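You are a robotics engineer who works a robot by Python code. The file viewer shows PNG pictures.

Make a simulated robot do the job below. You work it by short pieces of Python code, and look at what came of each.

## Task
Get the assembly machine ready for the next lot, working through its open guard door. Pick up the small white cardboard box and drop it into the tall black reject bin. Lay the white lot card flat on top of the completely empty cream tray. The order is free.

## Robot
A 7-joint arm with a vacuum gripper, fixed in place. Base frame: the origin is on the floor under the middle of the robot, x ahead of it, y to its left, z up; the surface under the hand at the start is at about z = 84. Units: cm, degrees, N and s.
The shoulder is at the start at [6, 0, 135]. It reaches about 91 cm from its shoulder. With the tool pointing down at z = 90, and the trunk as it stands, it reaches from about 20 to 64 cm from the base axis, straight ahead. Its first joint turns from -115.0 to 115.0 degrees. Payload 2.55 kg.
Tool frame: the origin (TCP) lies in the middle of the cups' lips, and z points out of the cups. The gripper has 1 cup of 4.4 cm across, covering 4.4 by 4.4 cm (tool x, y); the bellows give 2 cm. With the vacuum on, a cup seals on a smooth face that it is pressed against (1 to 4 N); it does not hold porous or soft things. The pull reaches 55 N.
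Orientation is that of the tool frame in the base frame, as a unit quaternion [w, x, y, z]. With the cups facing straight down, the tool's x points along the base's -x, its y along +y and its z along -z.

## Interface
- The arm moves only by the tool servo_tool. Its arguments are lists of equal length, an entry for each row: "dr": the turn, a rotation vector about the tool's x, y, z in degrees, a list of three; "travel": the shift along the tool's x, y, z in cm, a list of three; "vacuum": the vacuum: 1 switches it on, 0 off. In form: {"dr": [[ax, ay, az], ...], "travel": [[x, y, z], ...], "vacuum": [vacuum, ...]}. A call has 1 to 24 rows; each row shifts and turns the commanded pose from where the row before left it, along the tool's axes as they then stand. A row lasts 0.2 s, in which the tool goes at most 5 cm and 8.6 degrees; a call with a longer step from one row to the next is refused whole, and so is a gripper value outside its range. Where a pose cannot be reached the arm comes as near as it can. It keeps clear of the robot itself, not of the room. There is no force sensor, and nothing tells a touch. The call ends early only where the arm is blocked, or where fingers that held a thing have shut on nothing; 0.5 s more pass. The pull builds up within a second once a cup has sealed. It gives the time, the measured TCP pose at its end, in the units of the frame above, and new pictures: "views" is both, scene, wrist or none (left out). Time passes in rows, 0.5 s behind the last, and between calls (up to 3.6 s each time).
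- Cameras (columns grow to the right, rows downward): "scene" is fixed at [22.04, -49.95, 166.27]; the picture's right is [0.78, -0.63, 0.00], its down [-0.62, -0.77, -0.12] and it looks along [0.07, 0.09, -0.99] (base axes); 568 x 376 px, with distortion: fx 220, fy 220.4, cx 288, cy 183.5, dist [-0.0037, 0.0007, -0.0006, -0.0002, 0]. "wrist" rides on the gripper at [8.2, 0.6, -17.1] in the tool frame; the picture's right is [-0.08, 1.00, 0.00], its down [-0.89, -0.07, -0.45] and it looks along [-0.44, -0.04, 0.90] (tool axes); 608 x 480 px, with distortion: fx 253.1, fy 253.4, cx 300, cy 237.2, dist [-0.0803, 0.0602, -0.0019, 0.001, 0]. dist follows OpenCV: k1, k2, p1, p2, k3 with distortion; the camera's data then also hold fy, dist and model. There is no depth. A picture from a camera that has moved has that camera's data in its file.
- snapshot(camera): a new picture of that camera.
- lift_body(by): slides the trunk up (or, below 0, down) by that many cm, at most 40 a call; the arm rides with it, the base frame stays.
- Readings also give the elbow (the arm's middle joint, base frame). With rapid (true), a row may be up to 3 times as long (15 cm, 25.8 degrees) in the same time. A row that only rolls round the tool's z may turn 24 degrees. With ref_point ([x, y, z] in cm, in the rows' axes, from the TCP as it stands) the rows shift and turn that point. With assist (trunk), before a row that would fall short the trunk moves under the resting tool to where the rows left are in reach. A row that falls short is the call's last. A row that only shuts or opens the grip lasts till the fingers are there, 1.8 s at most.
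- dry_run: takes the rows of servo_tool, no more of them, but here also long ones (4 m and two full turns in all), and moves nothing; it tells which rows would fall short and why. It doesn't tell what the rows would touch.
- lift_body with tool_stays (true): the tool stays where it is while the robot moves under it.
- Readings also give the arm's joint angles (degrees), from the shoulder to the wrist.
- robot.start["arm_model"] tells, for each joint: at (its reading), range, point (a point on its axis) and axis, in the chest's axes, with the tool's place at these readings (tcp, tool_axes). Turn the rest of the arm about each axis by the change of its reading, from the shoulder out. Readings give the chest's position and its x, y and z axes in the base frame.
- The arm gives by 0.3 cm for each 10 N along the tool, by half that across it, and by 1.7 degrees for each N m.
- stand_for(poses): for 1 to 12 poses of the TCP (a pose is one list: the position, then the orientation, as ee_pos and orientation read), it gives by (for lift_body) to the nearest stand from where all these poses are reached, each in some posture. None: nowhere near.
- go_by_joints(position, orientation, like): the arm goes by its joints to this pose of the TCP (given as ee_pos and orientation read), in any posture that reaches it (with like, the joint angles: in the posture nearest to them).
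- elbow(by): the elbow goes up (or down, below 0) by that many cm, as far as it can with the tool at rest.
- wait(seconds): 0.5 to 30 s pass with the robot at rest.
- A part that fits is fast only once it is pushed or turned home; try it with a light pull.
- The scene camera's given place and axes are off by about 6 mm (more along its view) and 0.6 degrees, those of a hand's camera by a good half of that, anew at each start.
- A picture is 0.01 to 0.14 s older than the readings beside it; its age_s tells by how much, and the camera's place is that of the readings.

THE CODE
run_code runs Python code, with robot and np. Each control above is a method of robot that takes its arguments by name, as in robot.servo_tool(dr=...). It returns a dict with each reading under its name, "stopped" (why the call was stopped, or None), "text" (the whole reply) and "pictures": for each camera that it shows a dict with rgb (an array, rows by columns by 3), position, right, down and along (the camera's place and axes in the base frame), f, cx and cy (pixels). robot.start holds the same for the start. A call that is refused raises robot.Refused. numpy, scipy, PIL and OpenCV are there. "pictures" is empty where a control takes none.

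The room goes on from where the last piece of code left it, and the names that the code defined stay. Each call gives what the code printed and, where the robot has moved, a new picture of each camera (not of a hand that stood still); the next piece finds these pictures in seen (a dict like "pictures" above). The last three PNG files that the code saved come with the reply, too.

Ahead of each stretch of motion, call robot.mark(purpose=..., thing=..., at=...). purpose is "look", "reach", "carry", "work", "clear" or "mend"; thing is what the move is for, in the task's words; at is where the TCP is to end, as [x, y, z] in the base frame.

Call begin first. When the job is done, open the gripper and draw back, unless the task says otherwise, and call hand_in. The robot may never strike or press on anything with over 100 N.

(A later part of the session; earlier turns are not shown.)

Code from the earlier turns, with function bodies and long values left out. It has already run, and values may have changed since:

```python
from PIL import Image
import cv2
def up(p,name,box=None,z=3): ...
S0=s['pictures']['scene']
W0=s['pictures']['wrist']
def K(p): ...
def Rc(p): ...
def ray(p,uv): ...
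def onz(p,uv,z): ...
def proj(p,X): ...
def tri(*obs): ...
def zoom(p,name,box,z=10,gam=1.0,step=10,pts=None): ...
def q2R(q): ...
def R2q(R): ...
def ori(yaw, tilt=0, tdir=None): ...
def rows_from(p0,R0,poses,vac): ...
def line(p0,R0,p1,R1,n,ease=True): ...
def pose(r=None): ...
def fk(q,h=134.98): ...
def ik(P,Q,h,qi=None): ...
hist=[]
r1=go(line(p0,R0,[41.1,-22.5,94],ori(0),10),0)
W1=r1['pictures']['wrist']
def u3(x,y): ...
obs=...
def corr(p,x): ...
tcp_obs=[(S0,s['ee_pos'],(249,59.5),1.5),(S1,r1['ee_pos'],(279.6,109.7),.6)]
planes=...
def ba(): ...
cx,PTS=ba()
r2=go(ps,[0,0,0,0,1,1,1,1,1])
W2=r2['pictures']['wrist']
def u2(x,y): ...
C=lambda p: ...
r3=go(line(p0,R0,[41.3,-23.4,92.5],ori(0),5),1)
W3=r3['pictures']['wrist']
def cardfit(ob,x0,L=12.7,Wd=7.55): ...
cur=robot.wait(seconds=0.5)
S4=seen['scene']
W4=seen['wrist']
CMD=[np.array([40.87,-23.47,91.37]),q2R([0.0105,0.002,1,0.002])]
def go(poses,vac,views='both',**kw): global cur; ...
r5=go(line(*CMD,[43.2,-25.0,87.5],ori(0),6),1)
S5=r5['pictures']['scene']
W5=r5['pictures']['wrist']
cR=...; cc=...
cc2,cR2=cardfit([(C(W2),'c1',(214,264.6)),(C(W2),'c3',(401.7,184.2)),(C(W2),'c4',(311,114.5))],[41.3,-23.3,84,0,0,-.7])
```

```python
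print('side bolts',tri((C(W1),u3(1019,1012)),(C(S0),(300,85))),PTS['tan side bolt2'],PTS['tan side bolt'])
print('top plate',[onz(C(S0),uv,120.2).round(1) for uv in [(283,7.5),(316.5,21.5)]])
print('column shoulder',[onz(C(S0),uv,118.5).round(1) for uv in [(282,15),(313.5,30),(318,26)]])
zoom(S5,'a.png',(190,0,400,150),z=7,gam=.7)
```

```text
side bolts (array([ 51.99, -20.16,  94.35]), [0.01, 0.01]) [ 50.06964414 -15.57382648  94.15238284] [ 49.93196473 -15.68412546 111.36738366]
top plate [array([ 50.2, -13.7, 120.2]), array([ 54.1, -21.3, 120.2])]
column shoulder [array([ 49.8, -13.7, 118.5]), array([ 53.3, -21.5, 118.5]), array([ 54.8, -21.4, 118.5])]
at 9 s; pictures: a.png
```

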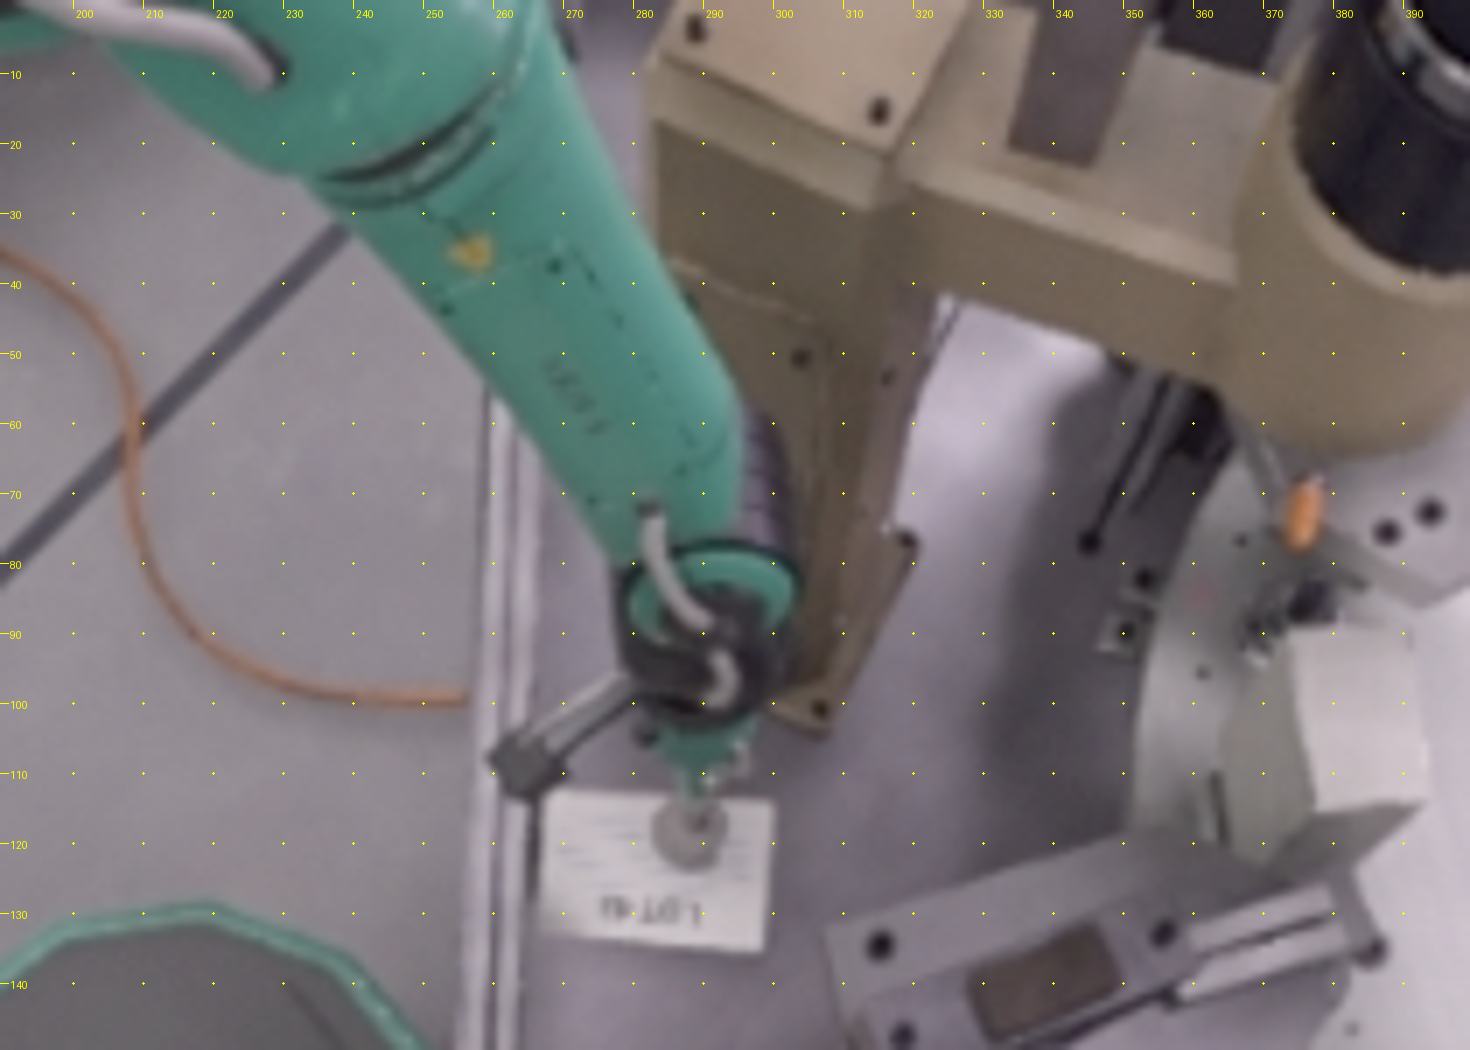

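```python
robot.mark(purpose='mend',thing='white lot card',at=[45.3,-24.1,87.0])
ps=line(*CMD,[43.3,-25.0,87.0],ori(0),2,ease=False)
ps+=line(*ps[-1],[45.3,-24.1,87.0],ori(0),5)
r6=go(ps,0)
```

```text
time_s: 10.8
ee_pos: [45.31, -24.04, 86.98]
orientation: [-0.001, -0.003, 1.0, -0.002]
joint angles: [31.4, 64.9, 10.8, 81.2, -0.4, 23.0, -31.3]
elbow: [32.0, -15.8, 141.99]
joints allow a turn about the tool's z of: [200.0, -140.0]
trunk travel left (down, up): [-90.2, 8.8]
chest position: [0.07, -0.11, 134.93]
chest axes: [[1.0, 0.0, -0.0011], [0.0, 1.0, 0.0001], [0.0011, -0.0001, 1.0]]
off [ 0.01  0.06 -0.02] [-0.23  0.11  0.34]
at 11 s; pictures: scene, wrist
```

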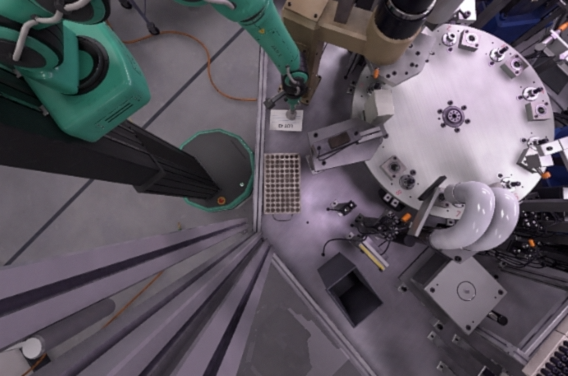

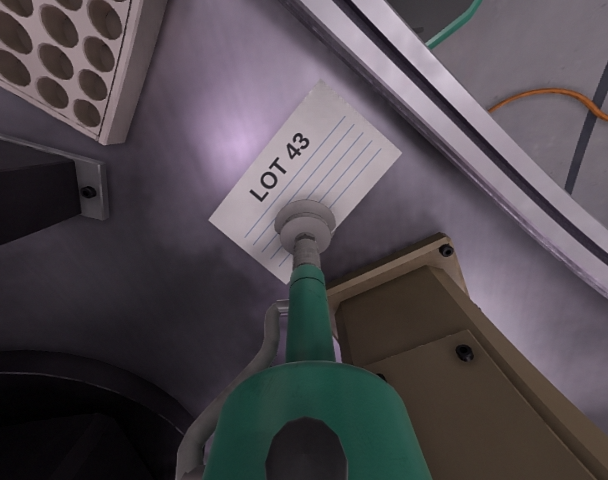

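```python
S6=r6['pictures']['scene'];W6=r6['pictures']['wrist']
zoom(W6,'a.png',(200,70,420,300),z=6,gam=.9)
zoom(S6,'b.png',(255,90,325,150),z=14,gam=.7)
ims=[Image.fromarray(p['rgb']).crop((265,190,345,275)).resize((560,595),Image.BICUBIC) for p in (W1,W2,W3,W4,W5,W6)]
o=Image.new('RGB',(1680,1190))
for i,im in enumerate(ims): o.paste(im,(560*(i%3),595*(i//3)))
o.save('c.png')
```

```text
at 11 s; pictures: a.png, b.png, c.png
```

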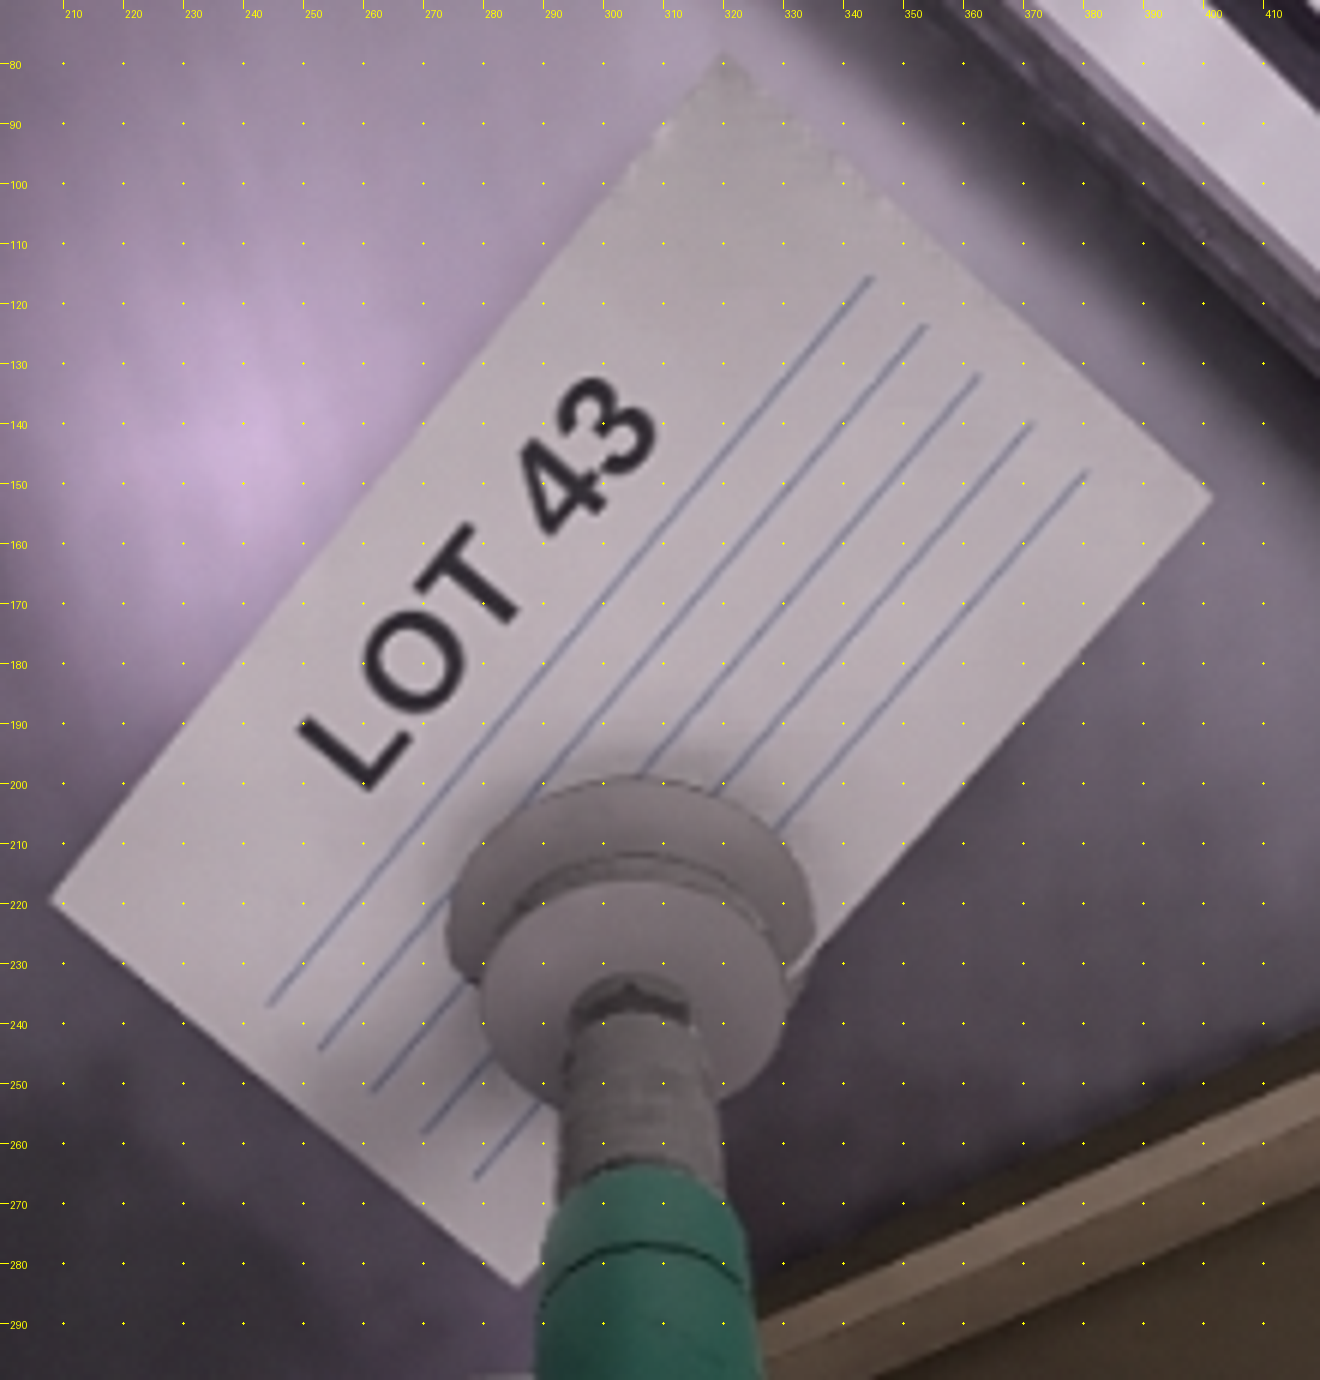

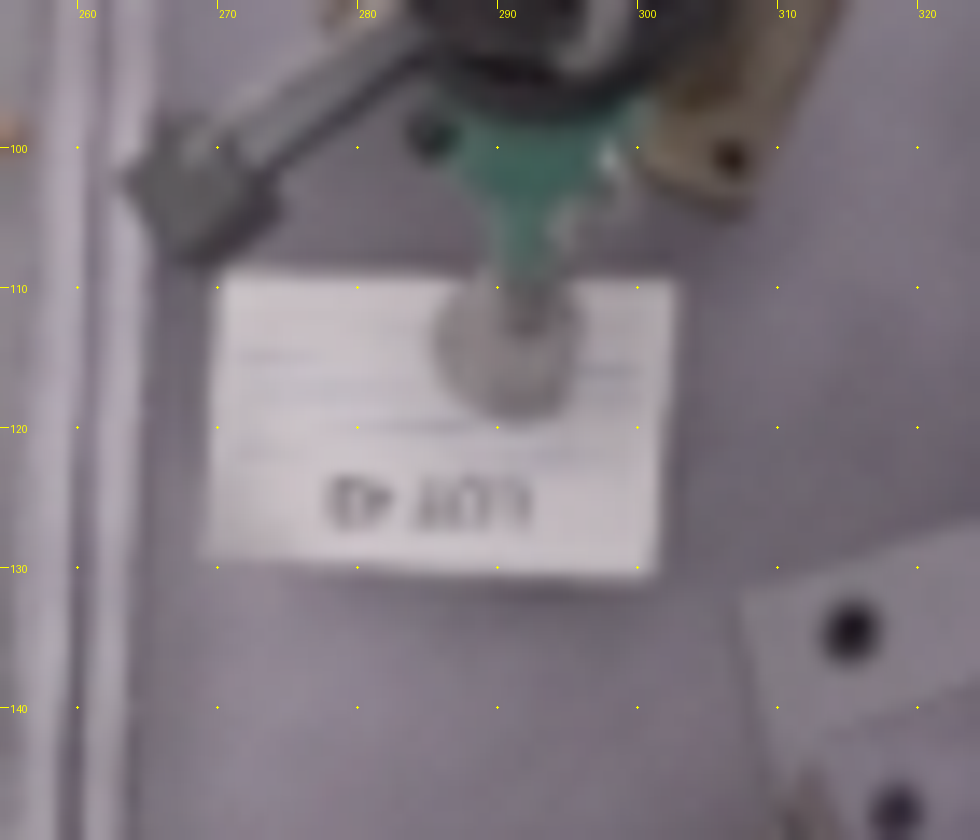

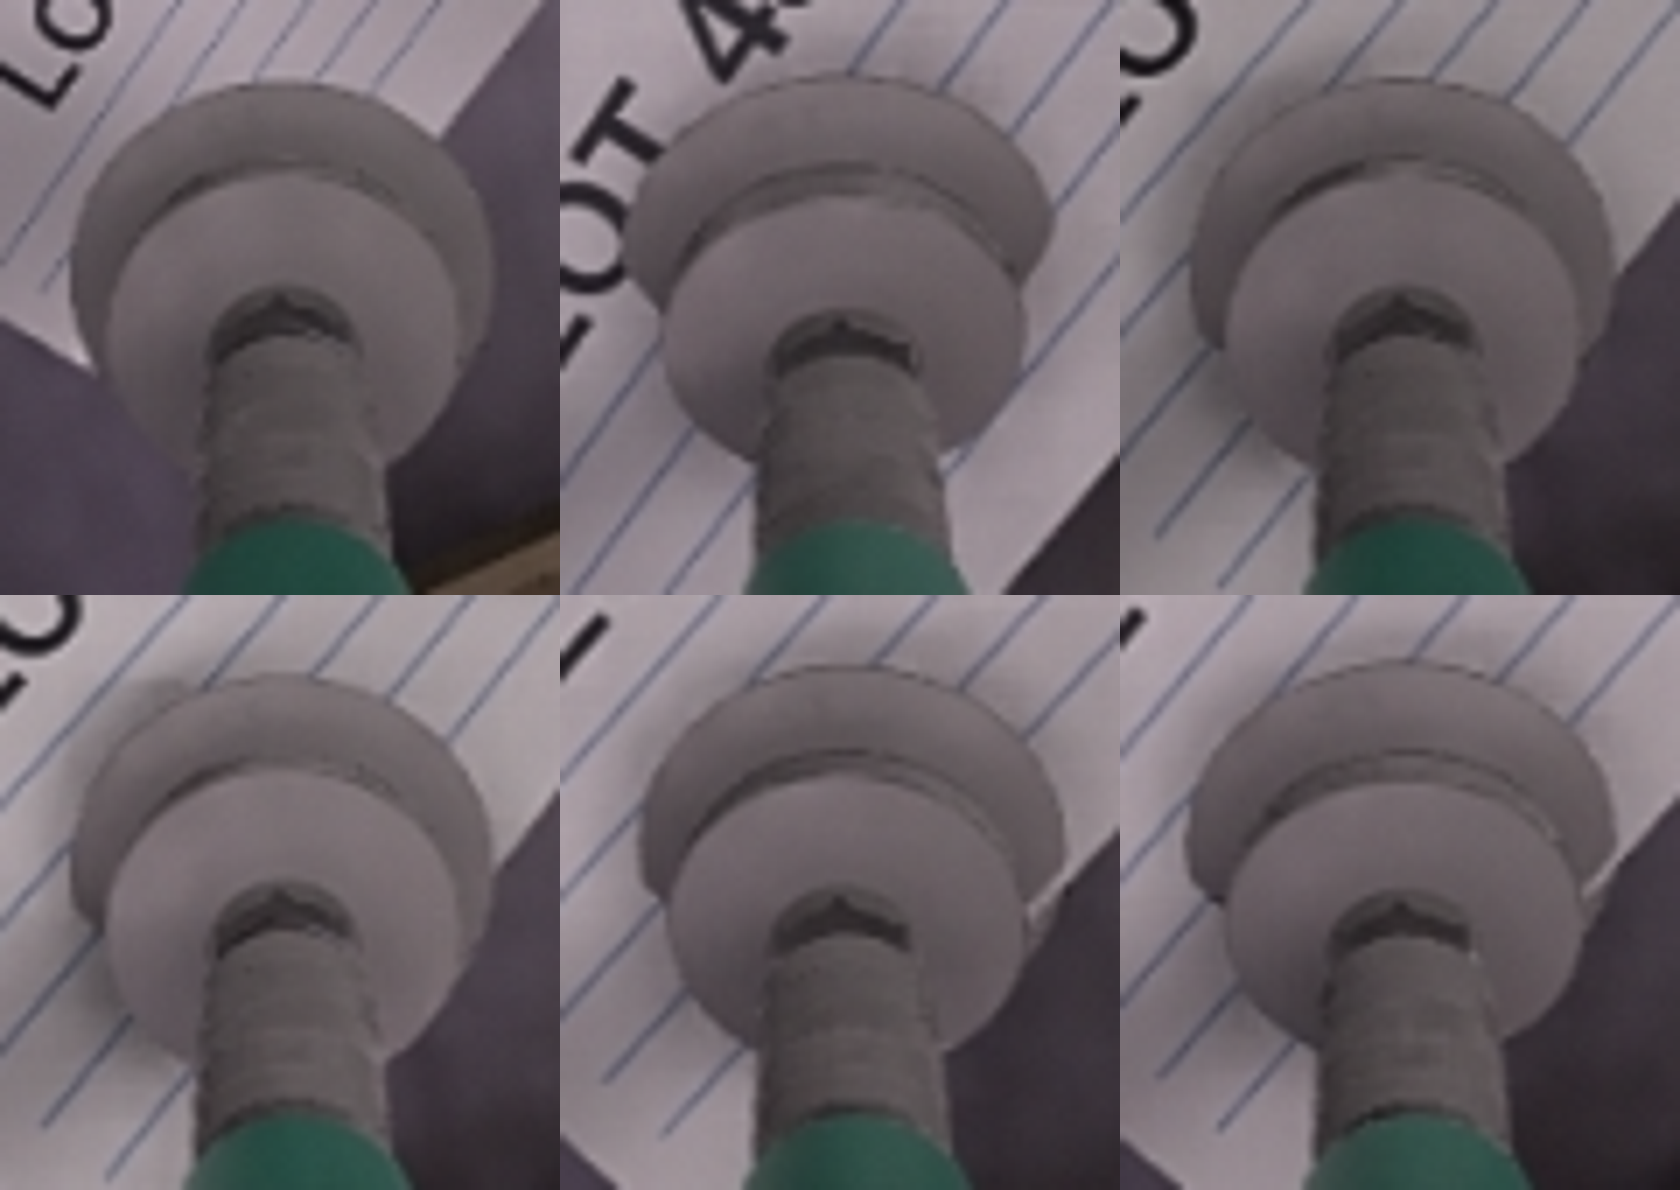

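```python
robot.mark(purpose='mend',thing='white lot card',at=[45.5,-24.3,93.3])
r7=go(line(*CMD,[45.5,-24.3,93.3],ori(0),6),0)
```

```text
time_s: 12.5
ee_pos: [45.64, -24.17, 93.19]
orientation: [0.0, -0.002, 1.0, -0.003]
joint angles: [31.4, 55.1, 10.3, 87.6, -0.3, 26.8, -31.4]
elbow: [30.4, -15.0, 147.17]
joints allow a turn about the tool's z of: [200.0, -140.0]
trunk travel left (down, up): [-90.2, 8.8]
chest position: [0.06, -0.1, 134.93]
chest axes: [[1.0, 0.0, -0.0011], [0.0, 1.0, 0.0], [0.0011, 0.0, 1.0]]
off [ 0.14  0.13 -0.11] [-0.34  0.    0.23]
at 12 s; pictures: scene, wrist
```

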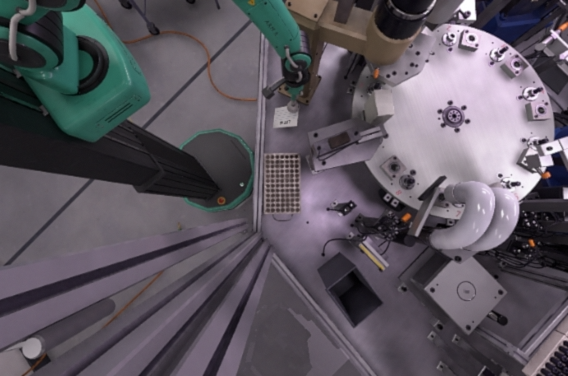

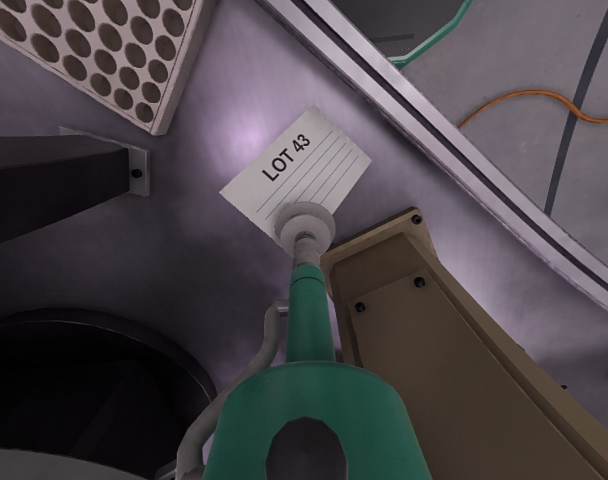

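```python
S7=seen['scene'];W7=seen['wrist'];S7['kind']='s';W7['kind']='w'
zoom(W7,'a.png',(200,90,400,280),z=6,gam=.9)
zoom(S7,'b.png',(255,80,325,140),z=14,gam=.7)
cc,cR=cardfit([(C(W7),'c1',(219,191)),(C(W7),'c3',(372,160)),(C(W7),'c4',(314,104))],[42,-23,89,0,-.6,-.7])
print('tcp in card',cR.inv().apply(np.array(cur['ee_pos'])-cc))
```

```text
centre [ 42.24 -23.76  88.92] normal [-0.587  0.417  0.694] long [ 0.412 -0.584  0.699] res [ 0. -0. -0.  0. -0.  0.]
c1 [ 42.22 -30.1   92.72]
c2 [ 47.49 -24.84  94.01]
c3 [ 42.25 -17.42  85.12]
c4 [ 36.99 -22.68  83.84]
tcp in card [4.62695181 2.81467817 0.79734927]
at 12 s; pictures: a.png, b.png
```

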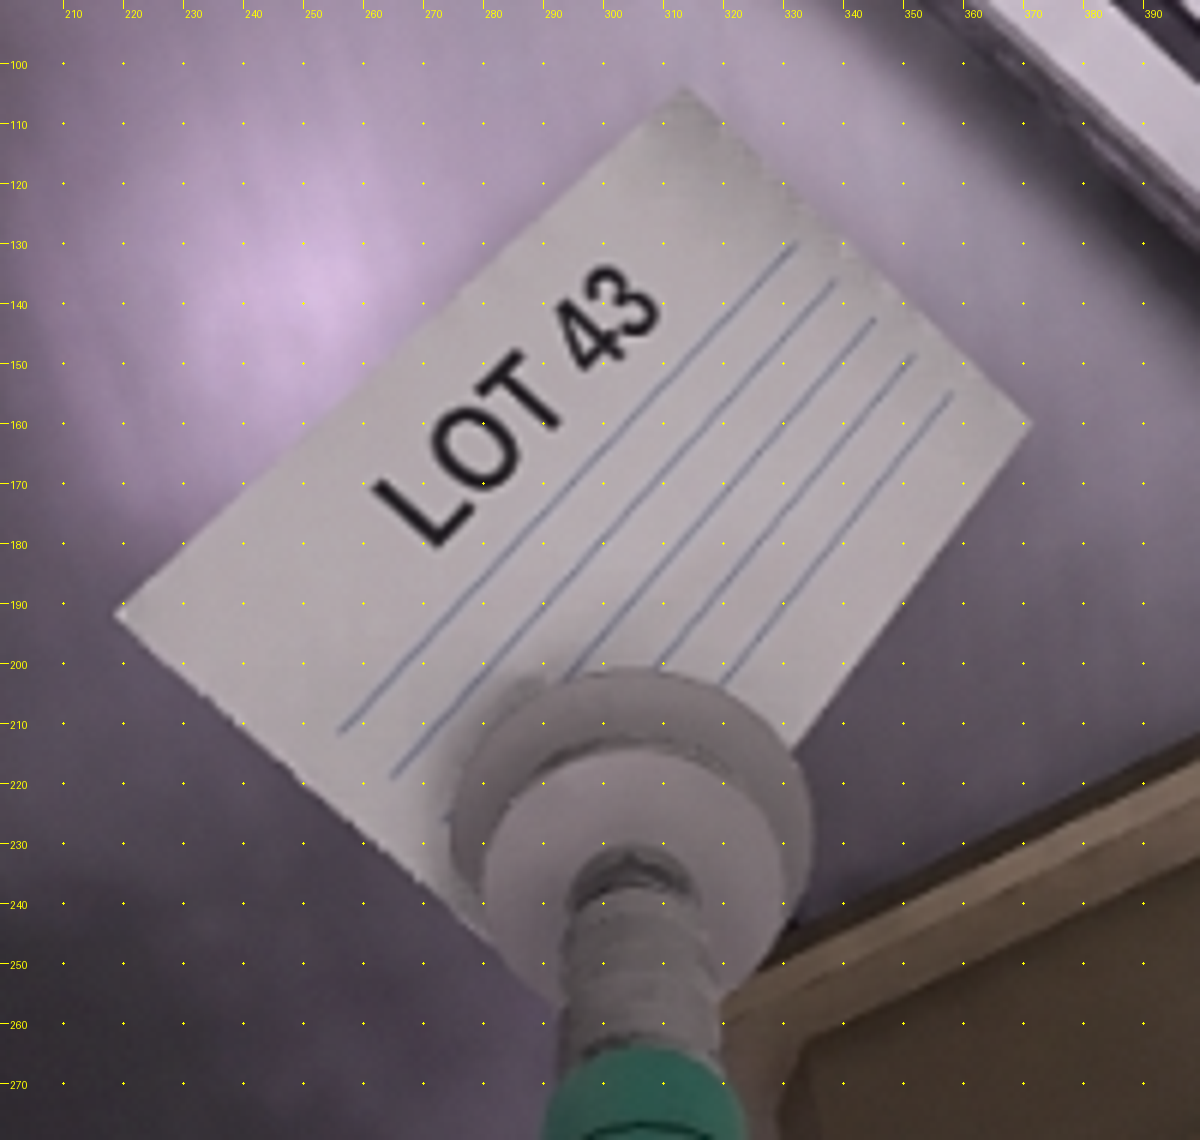

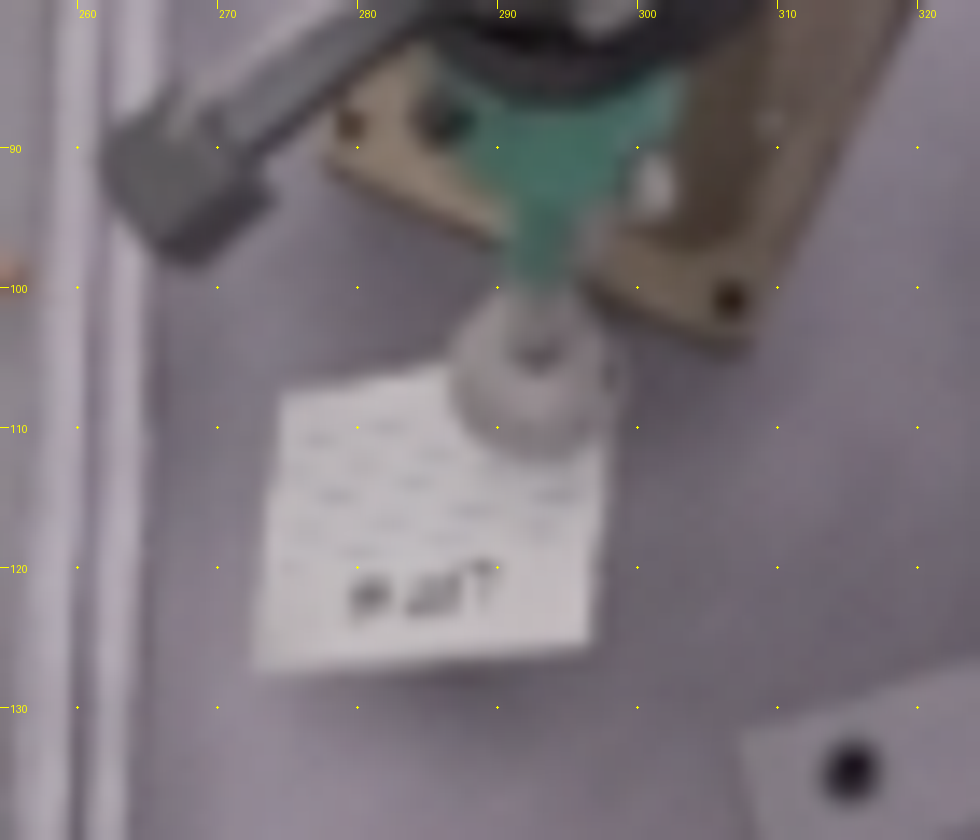

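```python
robot.mark(purpose='mend',thing='white lot card',at=[46.2,-25.4,94.9])
r8=go(line(*CMD,[46.2,-25.4,94.9],ori(0),3),0)
```

```text
time_s: 13.4
ee_pos: [46.18, -25.28, 95.07]
orientation: [0.0, -0.002, 1.0, -0.002]
joint angles: [32.2, 54.5, 9.1, 86.3, -0.2, 30.0, -32.3]
elbow: [30.15, -15.14, 148.12]
joints allow a turn about the tool's z of: [200.0, -140.0]
trunk travel left (down, up): [-90.2, 8.8]
chest position: [0.06, -0.12, 134.93]
chest axes: [[1.0, 0.0, -0.001], [0.0, 1.0, 0.0001], [0.001, -0.0001, 1.0]]
off [-0.02  0.12  0.17] [-0.23  0.    0.23]
at 13 s; pictures: scene, wrist
```

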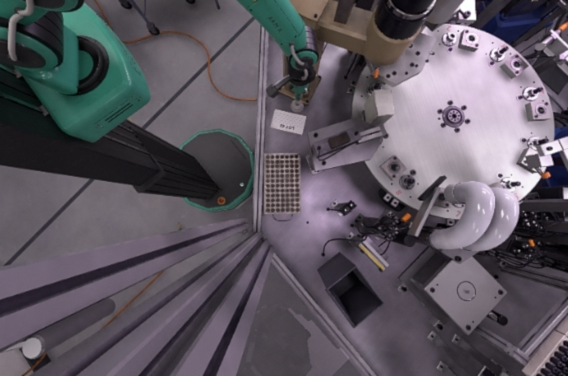

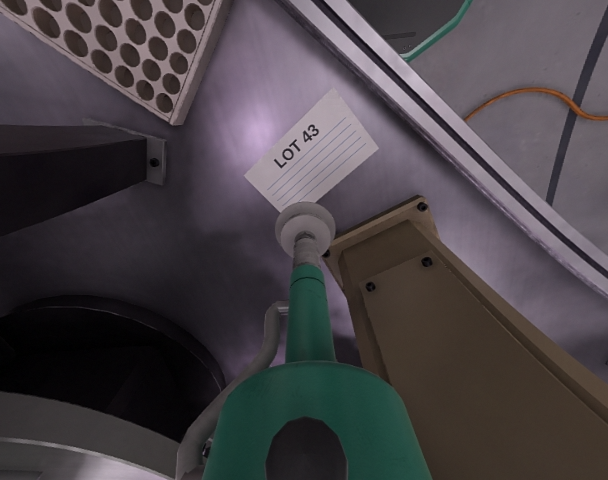

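```python
S8=seen['scene'];W8=seen['wrist'];S8['kind']='s';W8['kind']='w'
zoom(W8,'a.png',(235,75,445,305),z=6,gam=.9)
zoom(S8,'b.png',(255,80,325,145),z=14,gam=.7)
zoom(W8,'c.png',(20,0,240,190),z=6,gam=.8)
```

```text
at 13 s; pictures: a.png, b.png, c.png
```

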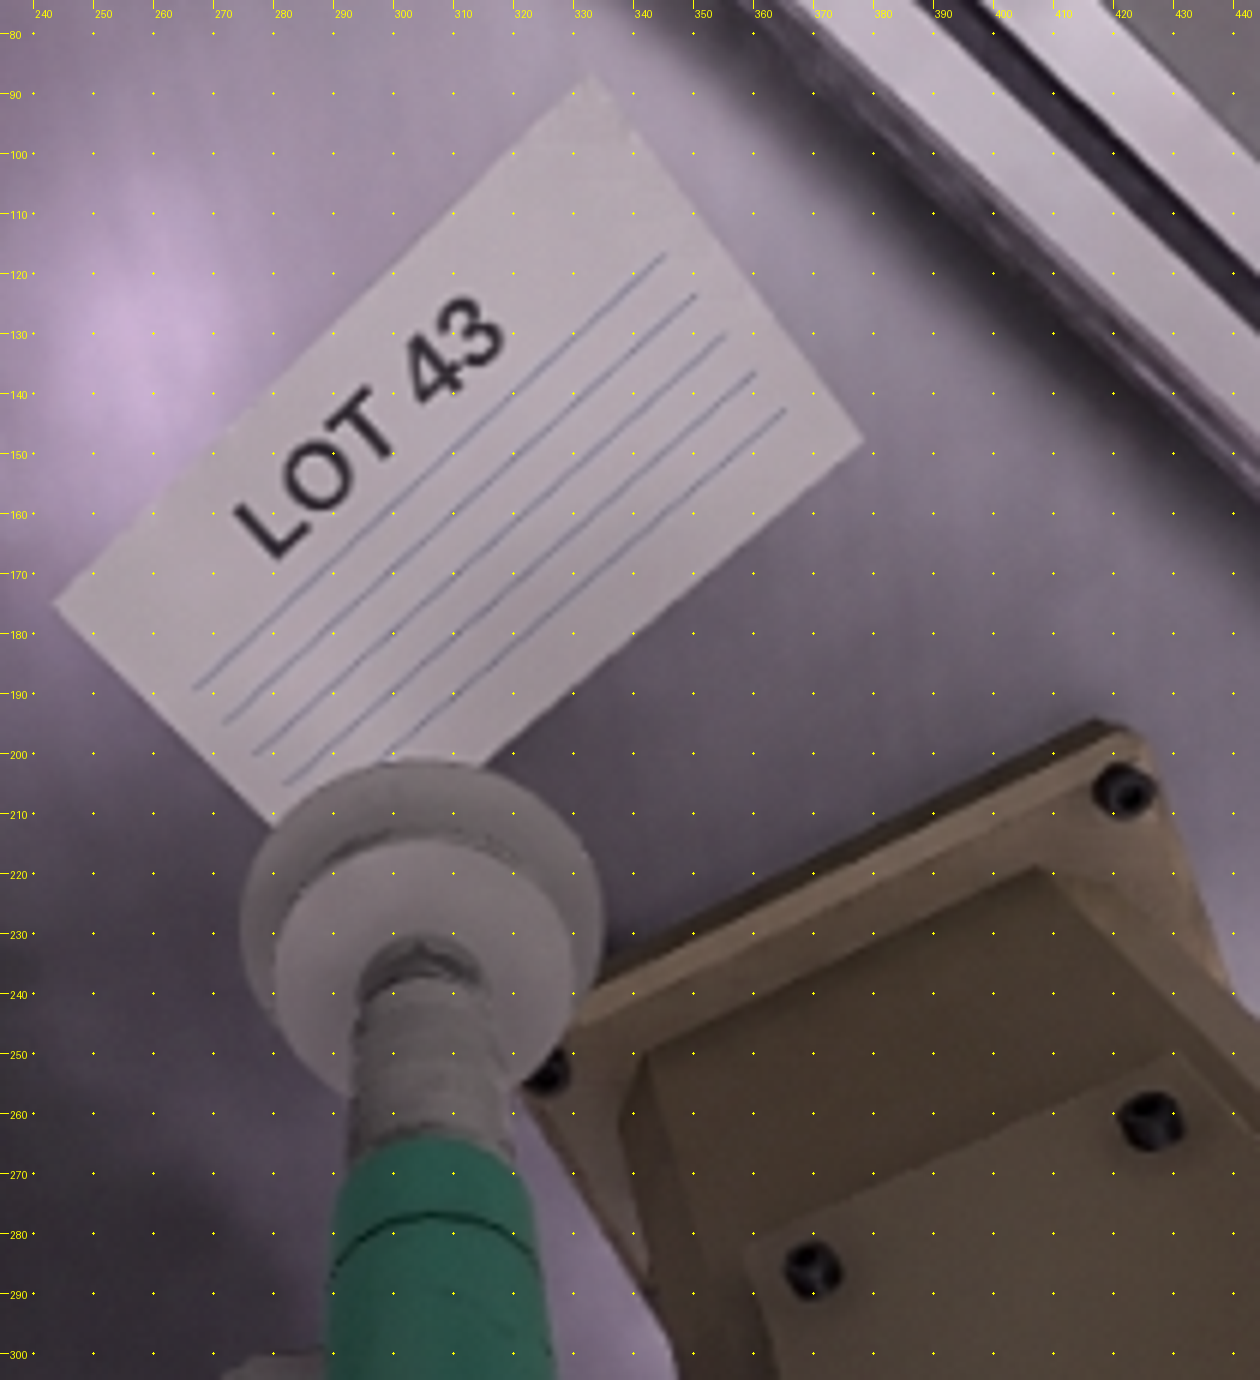

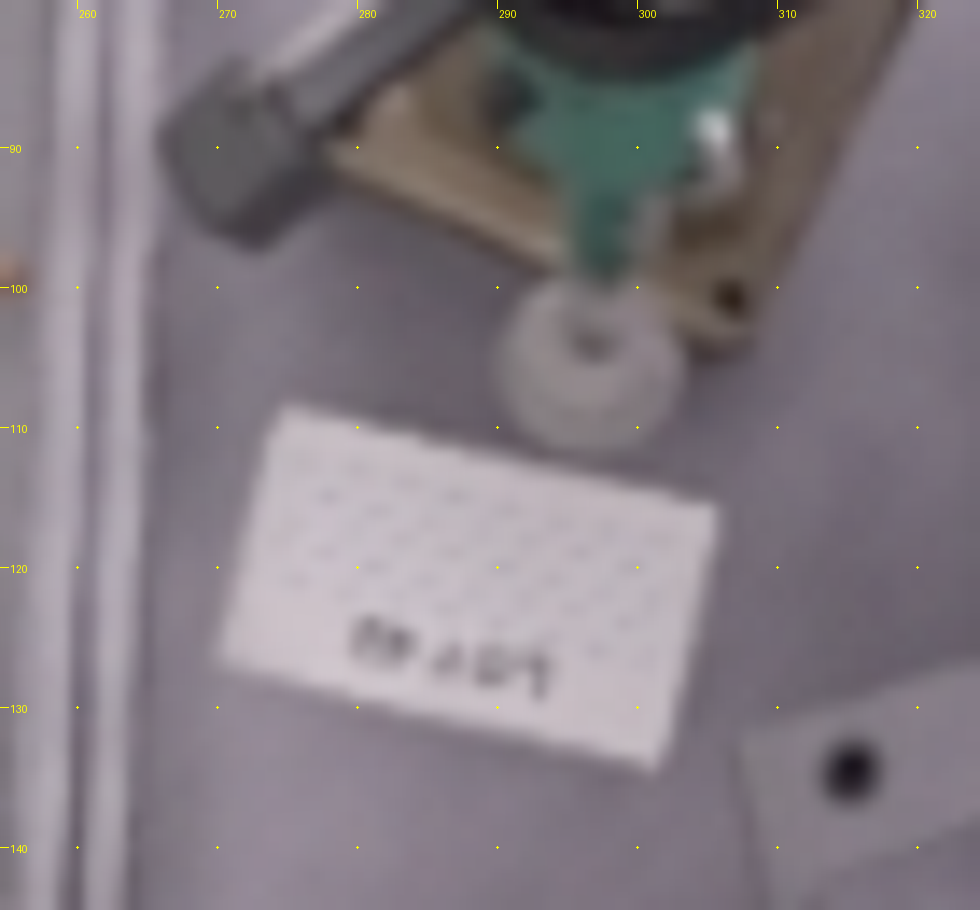

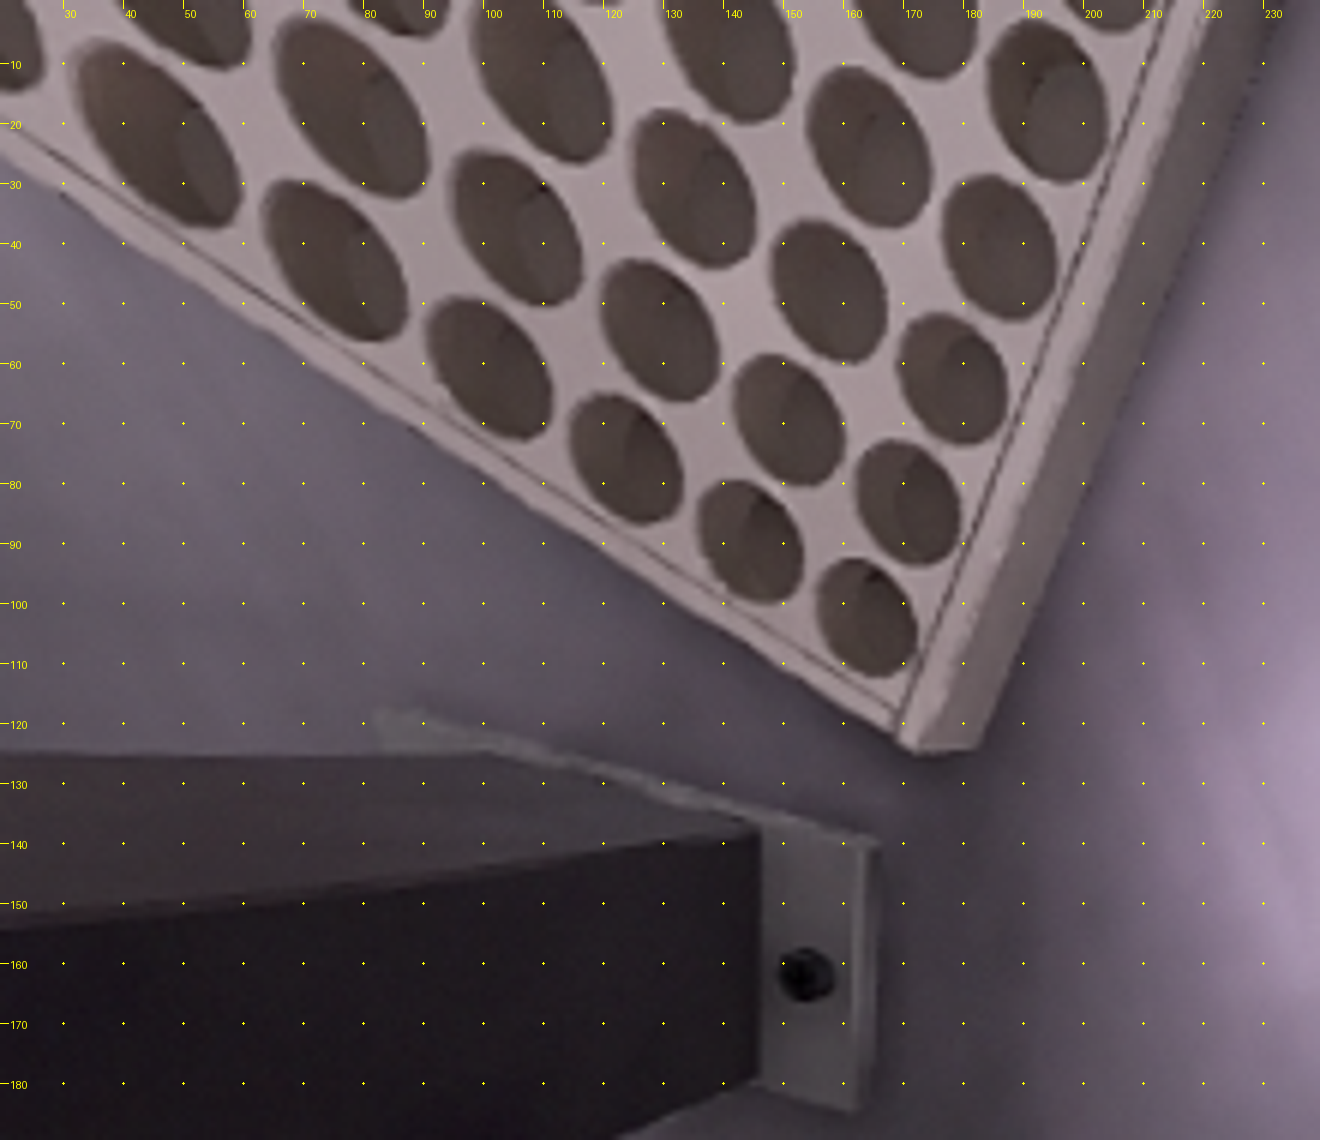

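```python
obs['k1']=[(W8,(243,175)),(S8,(301.5,134.8))]
obs['k3']=[(W8,(378.7,147.7)),(S8,(274.4,108))]
obs['k4']=[(W8,(333,86)),(S8,(269.5,126.8))]
obs['hole a']+=[(W8,(163.9,102.3)),(W2,(65.3,181.5))]
obs['tray c1']+=[(W8,(172,125)),(W2,(85,212))]
obs['foot bolt']+=[(W8,(153.6,162)),(W2,u2(140,505))]
obs['tan foot bolt']+=[(W8,(422,206.3)),(W2,u2(893,619))]
obs['tan side bolt2']+=[(W8,(426.3,261.3)),(W2,u2(943,910))]
obs['tan side bolt3']=[(W8,(370,286.3)),(W1,u3(1019,1012)),(S0,(300,85))]
planes['table']+=['k1','k3','k4']
tcp_obs.append((S8,r8['ee_pos'],(296.7,105.7),.6))
cx,PTS=ba()
print((PTS['k1']+PTS['k3'])/2, np.linalg.norm(PTS['k1']-PTS['k4']),np.linalg.norm(PTS['k3']-PTS['k4']),np.degrees(np.arctan2(*(PTS['k1']-PTS['k4'])[1::-1])))
```

```text
cam [ 0.47  0.36 -0.91 -0.54  0.34 -0.77 -0.49  0.34  0.46  0.15  0.12 -0.78] rms 0.49
card c1 [ 43.93 -30.29  83.84] [0.14 0.1  0.32]
card c3 [ 38.59 -16.37  83.85] [0.12 0.1  0.32]
card c4 [ 34.01 -22.29  83.84] [0.11 0.09 0.32]
tray c1 [ 38.66 -37.55  85.89] [0.12 0.12 0.28]
hole a [ 36.67 -37.71  86.01] [0.12 0.12 0.27]
hole d [ 28.03 -31.15  86.01] [0.11 0.11 0.28]
hole e [ 30.11 -46.38  86.01] [0.15 0.17 0.27]
foot bolt [ 42.01 -41.06  84.87] [0.15 0.16 0.29]
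tan foot bolt [ 48.33 -12.57  85.91] [0.16 0.11 0.31]
tan side bolt2 [ 49.97 -15.52  94.33] [0.13 0.07 0.26]
table hole [79.88 15.48 83.84] [0.4  0.32 0.31]
led [  8.52 -20.78  25.7 ] [0.36 0.27 1.31]
box near-left(top,-y) [ 54.86 -46.55 113.37] [0.26 0.21 0.32]
box near +y [ 58.31 -40.63 113.63] [0.28 0.18 0.33]
box far +y [ 62.36 -43.17 113.28] [0.31 0.21 0.34]
box far -y [ 58.51 -48.85 113.32] [0.28 0.22 0.32]
dial centre [ 78.15 -59.89 104.55] [0.43 0.31 0.4 ]
plate bolt1 [ 39.93 -40.25 110.93] [0.18 0.17 0.34]
plate bolt2 [ 36.75 -47.36 111.04] [0.18 0.22 0.33]
slide bolt [ 37.57 -43.86 113.86] [0.17 0.2  0.32]
slide bolt2 [ 47.31 -46.68 113.8 ] [0.22 0.2  0.31]
brown corner [ 45.04 -44.97 114.96] [0.21 0.2  0.31]
brown corner2 [ 40.36 -43.68 114.81] [0.18 0.19 0.31]
dialhole [ 60.67 -38.09 103.97] [0.32 0.18 0.42]
dialhole2 [ 65.88 -34.49 104.04] [0.37 0.18 0.43]
tablehole [ 24.92 -59.68  83.85] [0.22 0.24 0.32]
cable hole [ 22.26 -72.18  84.24] [0.26 0.39 0.49]
bin corner [ 27.52 -75.37  83.85] [0.27 0.3  0.32]
tray c2 [ 24.97 -55.42  86.19] [0.2  0.32 0.54]
tray c3 [ 14.31 -47.26  86.  ] [0.2  0.28 0.54]
tray c4 [ 27.74 -29.35  86.26] [0.16 0.16 0.76]
hole b [ 24.75 -53.61  86.01] [0.2  0.2  0.28]
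hole c [ 16.14 -47.02  86.01] [0.17 0.2  0.28]
tan top bolt b [ 51.77 -13.54 120.53] [0.33 0.16 0.35]
tan side bolt [ 49.89 -15.5  111.41] [0.31 0.15 0.45]
k1 [ 44.3  -31.94  83.84] [0.13 0.1  0.32]
k3 [ 42.3  -17.11  83.85] [0.12 0.11 0.32]
k4 [ 36.3  -21.91  83.85] [0.11 0.09 0.32]
tan side bolt3 [ 52.32 -19.94  94.15] [0.25 0.09 0.35]
[ 43.30236147 -24.52684602  83.84409796] 12.829688681606596 7.683482185436626 -51.403061139429404
at 13 s; pictures: none, as the robot has not moved
```

```python
robot.mark(purpose='reach',thing='white lot card',at=[43.25,-24.6,83.9])
r9=go(line(*CMD,[43.25,-24.65,84.45],ori(0),8),0)
W9=r9['pictures']['wrist'];S9=r9['pictures']['scene']
zoom(W9,'a.png',(190,95,420,320),z=6,gam=.9)
```

```text
time_s: 15.4
ee_pos: [43.13, -24.62, 84.5]
orientation: [-0.001, -0.002, 1.0, -0.002]
joint angles: [33.4, 66.6, 13.4, 80.3, -0.4, 19.7, -33.3]
elbow: [31.35, -16.9, 140.25]
joints allow a turn about the tool's z of: [200.0, -140.0]
trunk travel left (down, up): [-90.2, 8.8]
chest position: [0.07, -0.12, 134.93]
chest axes: [[1.0, 0.0, -0.0011], [0.0, 1.0, 0.0001], [0.0011, -0.0001, 1.0]]
off [-0.12  0.03  0.05] [-0.23  0.11  0.23]
at 15 s; pictures: scene, wrist, a.png
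```

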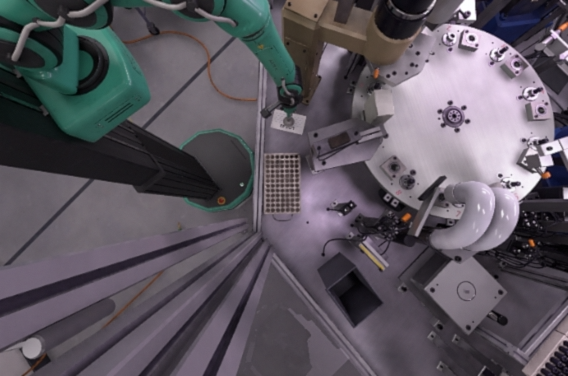

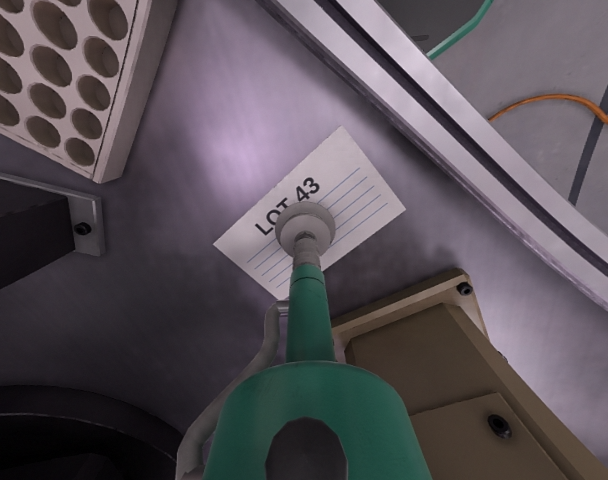

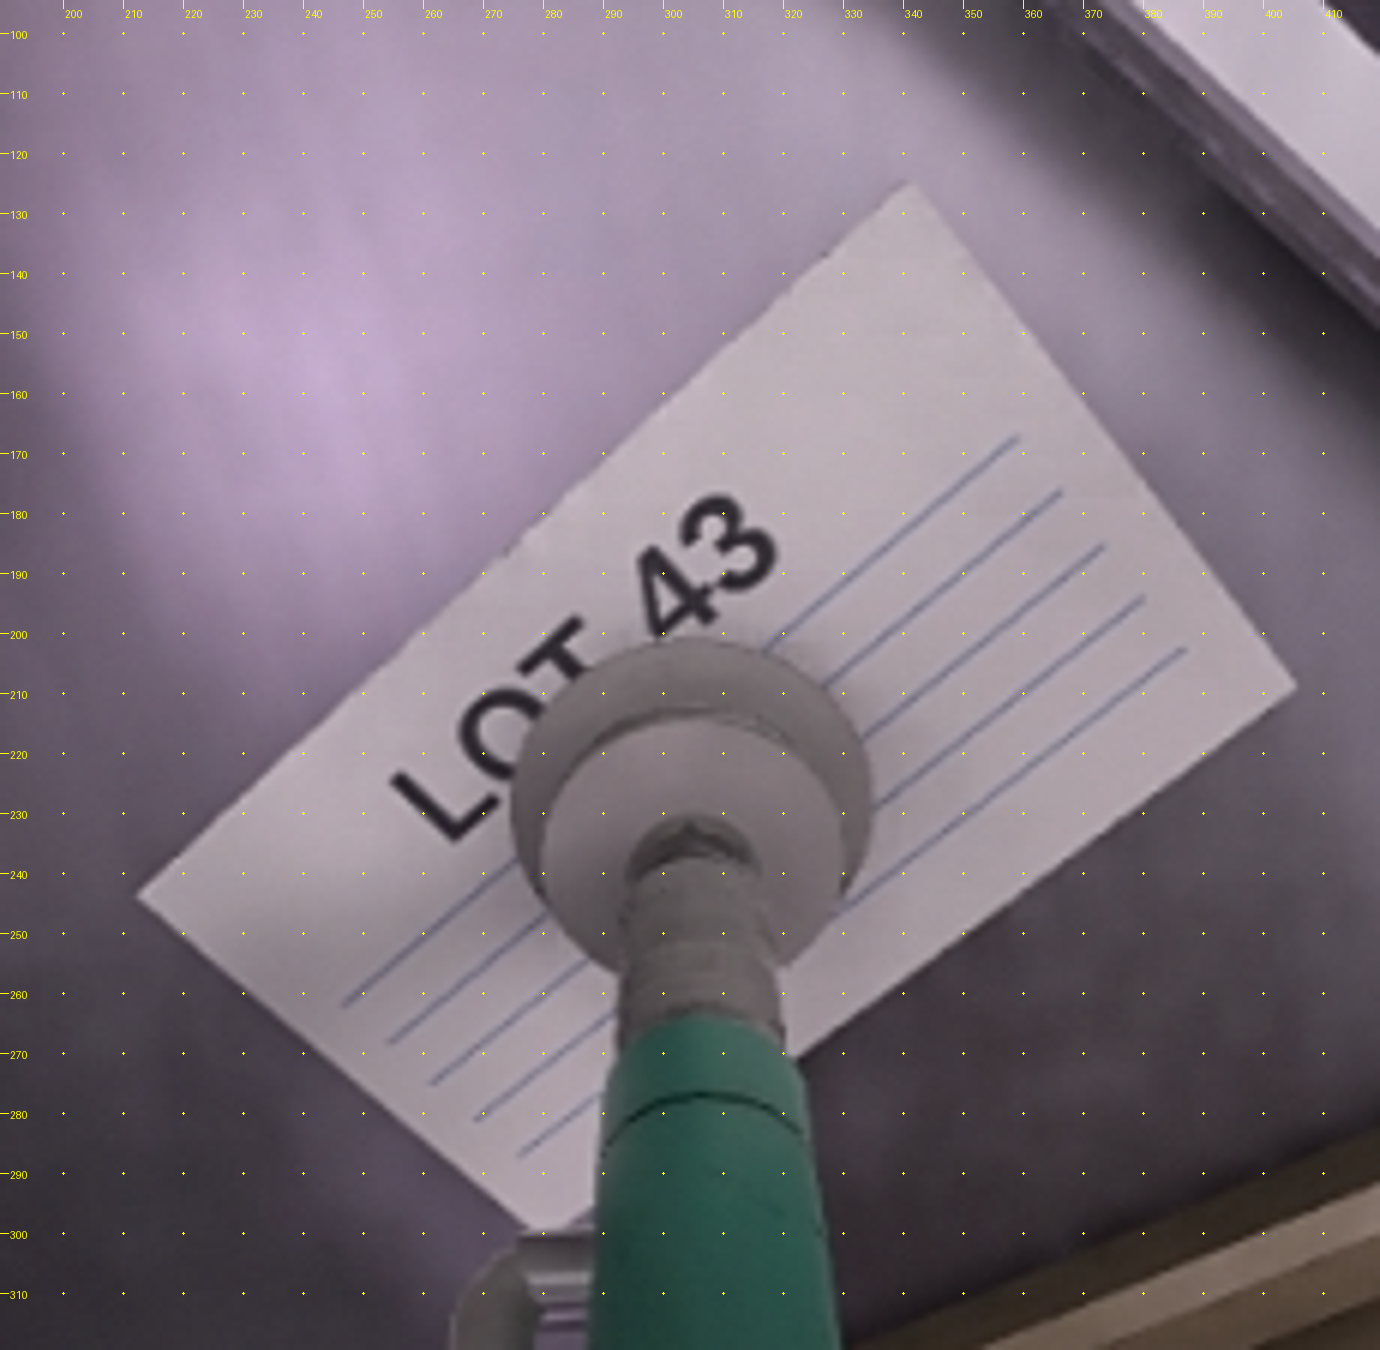

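```python
def cupshift(p,ref=W8):
    out=[]
    for (u0,v0,u1,v1) in [(291,226,319,244),(290,207,320,220),(294,258,318,284)]:
        g=lambda q: cv2.resize(cv2.cvtColor(q['rgb'],cv2.COLOR_RGB2GRAY).astype(np.float32)[v0-8:v1+8,u0-8:u1+8],None,fx=10,fy=10,interpolation=cv2.INTER_CUBIC)
        m=cv2.matchTemplate(g(p),g(ref)[80:-80,80:-80],cv2.TM_CCOEFF_NORMED);_,mx,_,l=cv2.minMaxLoc(m)
        out.append((round(l[0]/10-8,1),round(l[1]/10-8,1),round(mx,2)))
    return out
for nme,p in dict(W0=W0,W1=W1,W2=W2,W3=W3,W5=W5,W6=W6,W7=W7,W9=W9).items(): print(nme,cupshift(p))
for k,uv in (('k1',(211.7,243.7)),('k3',(406,208.8)),('k4',(341.3,124.3))):
    print(k,tri((C(W8),obs[k][0][1]),(C(W9),uv)),tri((C(W8),obs[k][0][1]),(C(W9),uv),(C(S8),obs[k][1][1])))
cc,cR=cardfit([(C(W9),'c1',(211.7,243.7)),(C(W9),'c3',(406,208.8)),(C(W9),'c4',(341.3,124.3)),(C(W9),'c2',(280,301.3))],[43,-24,84,0,0,-.9],Wd=7.62)
```

```text
W0 [(0.0, 0.0, 0.96), (0.5, -0.3, 0.92), (0.3, 0.0, 0.9)]
W1 [(0.1, 0.0, 0.99), (0.1, 0.0, 0.98), (0.0, 0.0, 0.98)]
W2 [(-0.2, 3.0, 0.94), (1.9, 2.7, 0.83), (0.2, 0.0, 0.85)]
W3 [(0.2, 0.1, 0.97), (0.1, 0.0, 0.94), (0.2, 0.0, 0.95)]
W5 [(-0.4, 0.8, 0.95), (-0.5, 0.7, 0.92), (0.3, 0.0, 0.93)]
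W6 [(-0.3, 1.0, 0.95), (-0.4, 1.5, 0.86), (0.3, 0.0, 0.92)]
W7 [(0.0, 0.0, 0.99), (0.0, 0.0, 0.99), (0.0, 0.0, 0.98)]
W9 [(0.0, 0.0, 0.98), (0.1, 0.0, 0.98), (0.1, 0.0, 0.92)]
k1 (array([ 44.22, -31.88,  84.21]), [0.05, 0.05]) (array([ 44.25, -32.  ,  83.9 ]), [0.1, 0.1, 0.15])
k3 (array([ 42.21, -17.16,  84.2 ]), [0.07, 0.07]) (array([ 42.24, -17.15,  84.27]), [0.09, 0.09, 0.1])
k4 (array([ 36.27, -21.84,  83.66]), [0.05, 0.05]) (array([ 36.26, -21.85,  83.81]), [0.08, 0.03, 0.05])
centre [ 43.14 -24.48  84.35] normal [-0.     0.008  1.   ] long [ 0.622 -0.783  0.006] res [ 0.2  0.1 -0.3  0.3  0.1 -0.4  0.1 -0. ]
c1 [ 44.11 -31.83  84.4 ]
c2 [ 50.07 -27.09  84.37]
c3 [ 42.17 -17.14  84.29]
c4 [ 36.21 -21.88  84.33]
at 15 s; pictures: none, as the robot has not moved
```

```python
r10=go(line(*CMD,[43.25,-24.65,84.05],ori(0),3),0,views='wrist')
W10=r10['pictures']['wrist'];print(cupshift(W10))
zoom(W10,'a.png',(190,95,420,320),z=5,gam=.9)
```

```text
time_s: 16.3
ee_pos: [43.27, -24.54, 84.11]
orientation: [0.0, -0.003, 1.0, -0.003]
joint angles: [33.4, 67.2, 13.4, 79.8, -0.4, 19.5, -33.3]
elbow: [31.26, -16.86, 140.1]
joints allow a turn about the tool's z of: [200.0, -140.0]
trunk travel left (down, up): [-90.2, 8.8]
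chest position: [0.06, -0.11, 134.93]
chest axes: [[1.0, 0.0, -0.0011], [0.0, 1.0, 0.0001], [0.0011, -0.0001, 1.0]]
off [0.02 0.11 0.06] [-0.34  0.    0.34]
[(-0.1, 1.0, 0.97), (0.2, 0.7, 0.96), (0.3, 0.1, 0.89)]
at 16 s; pictures: scene, wrist, a.png
```

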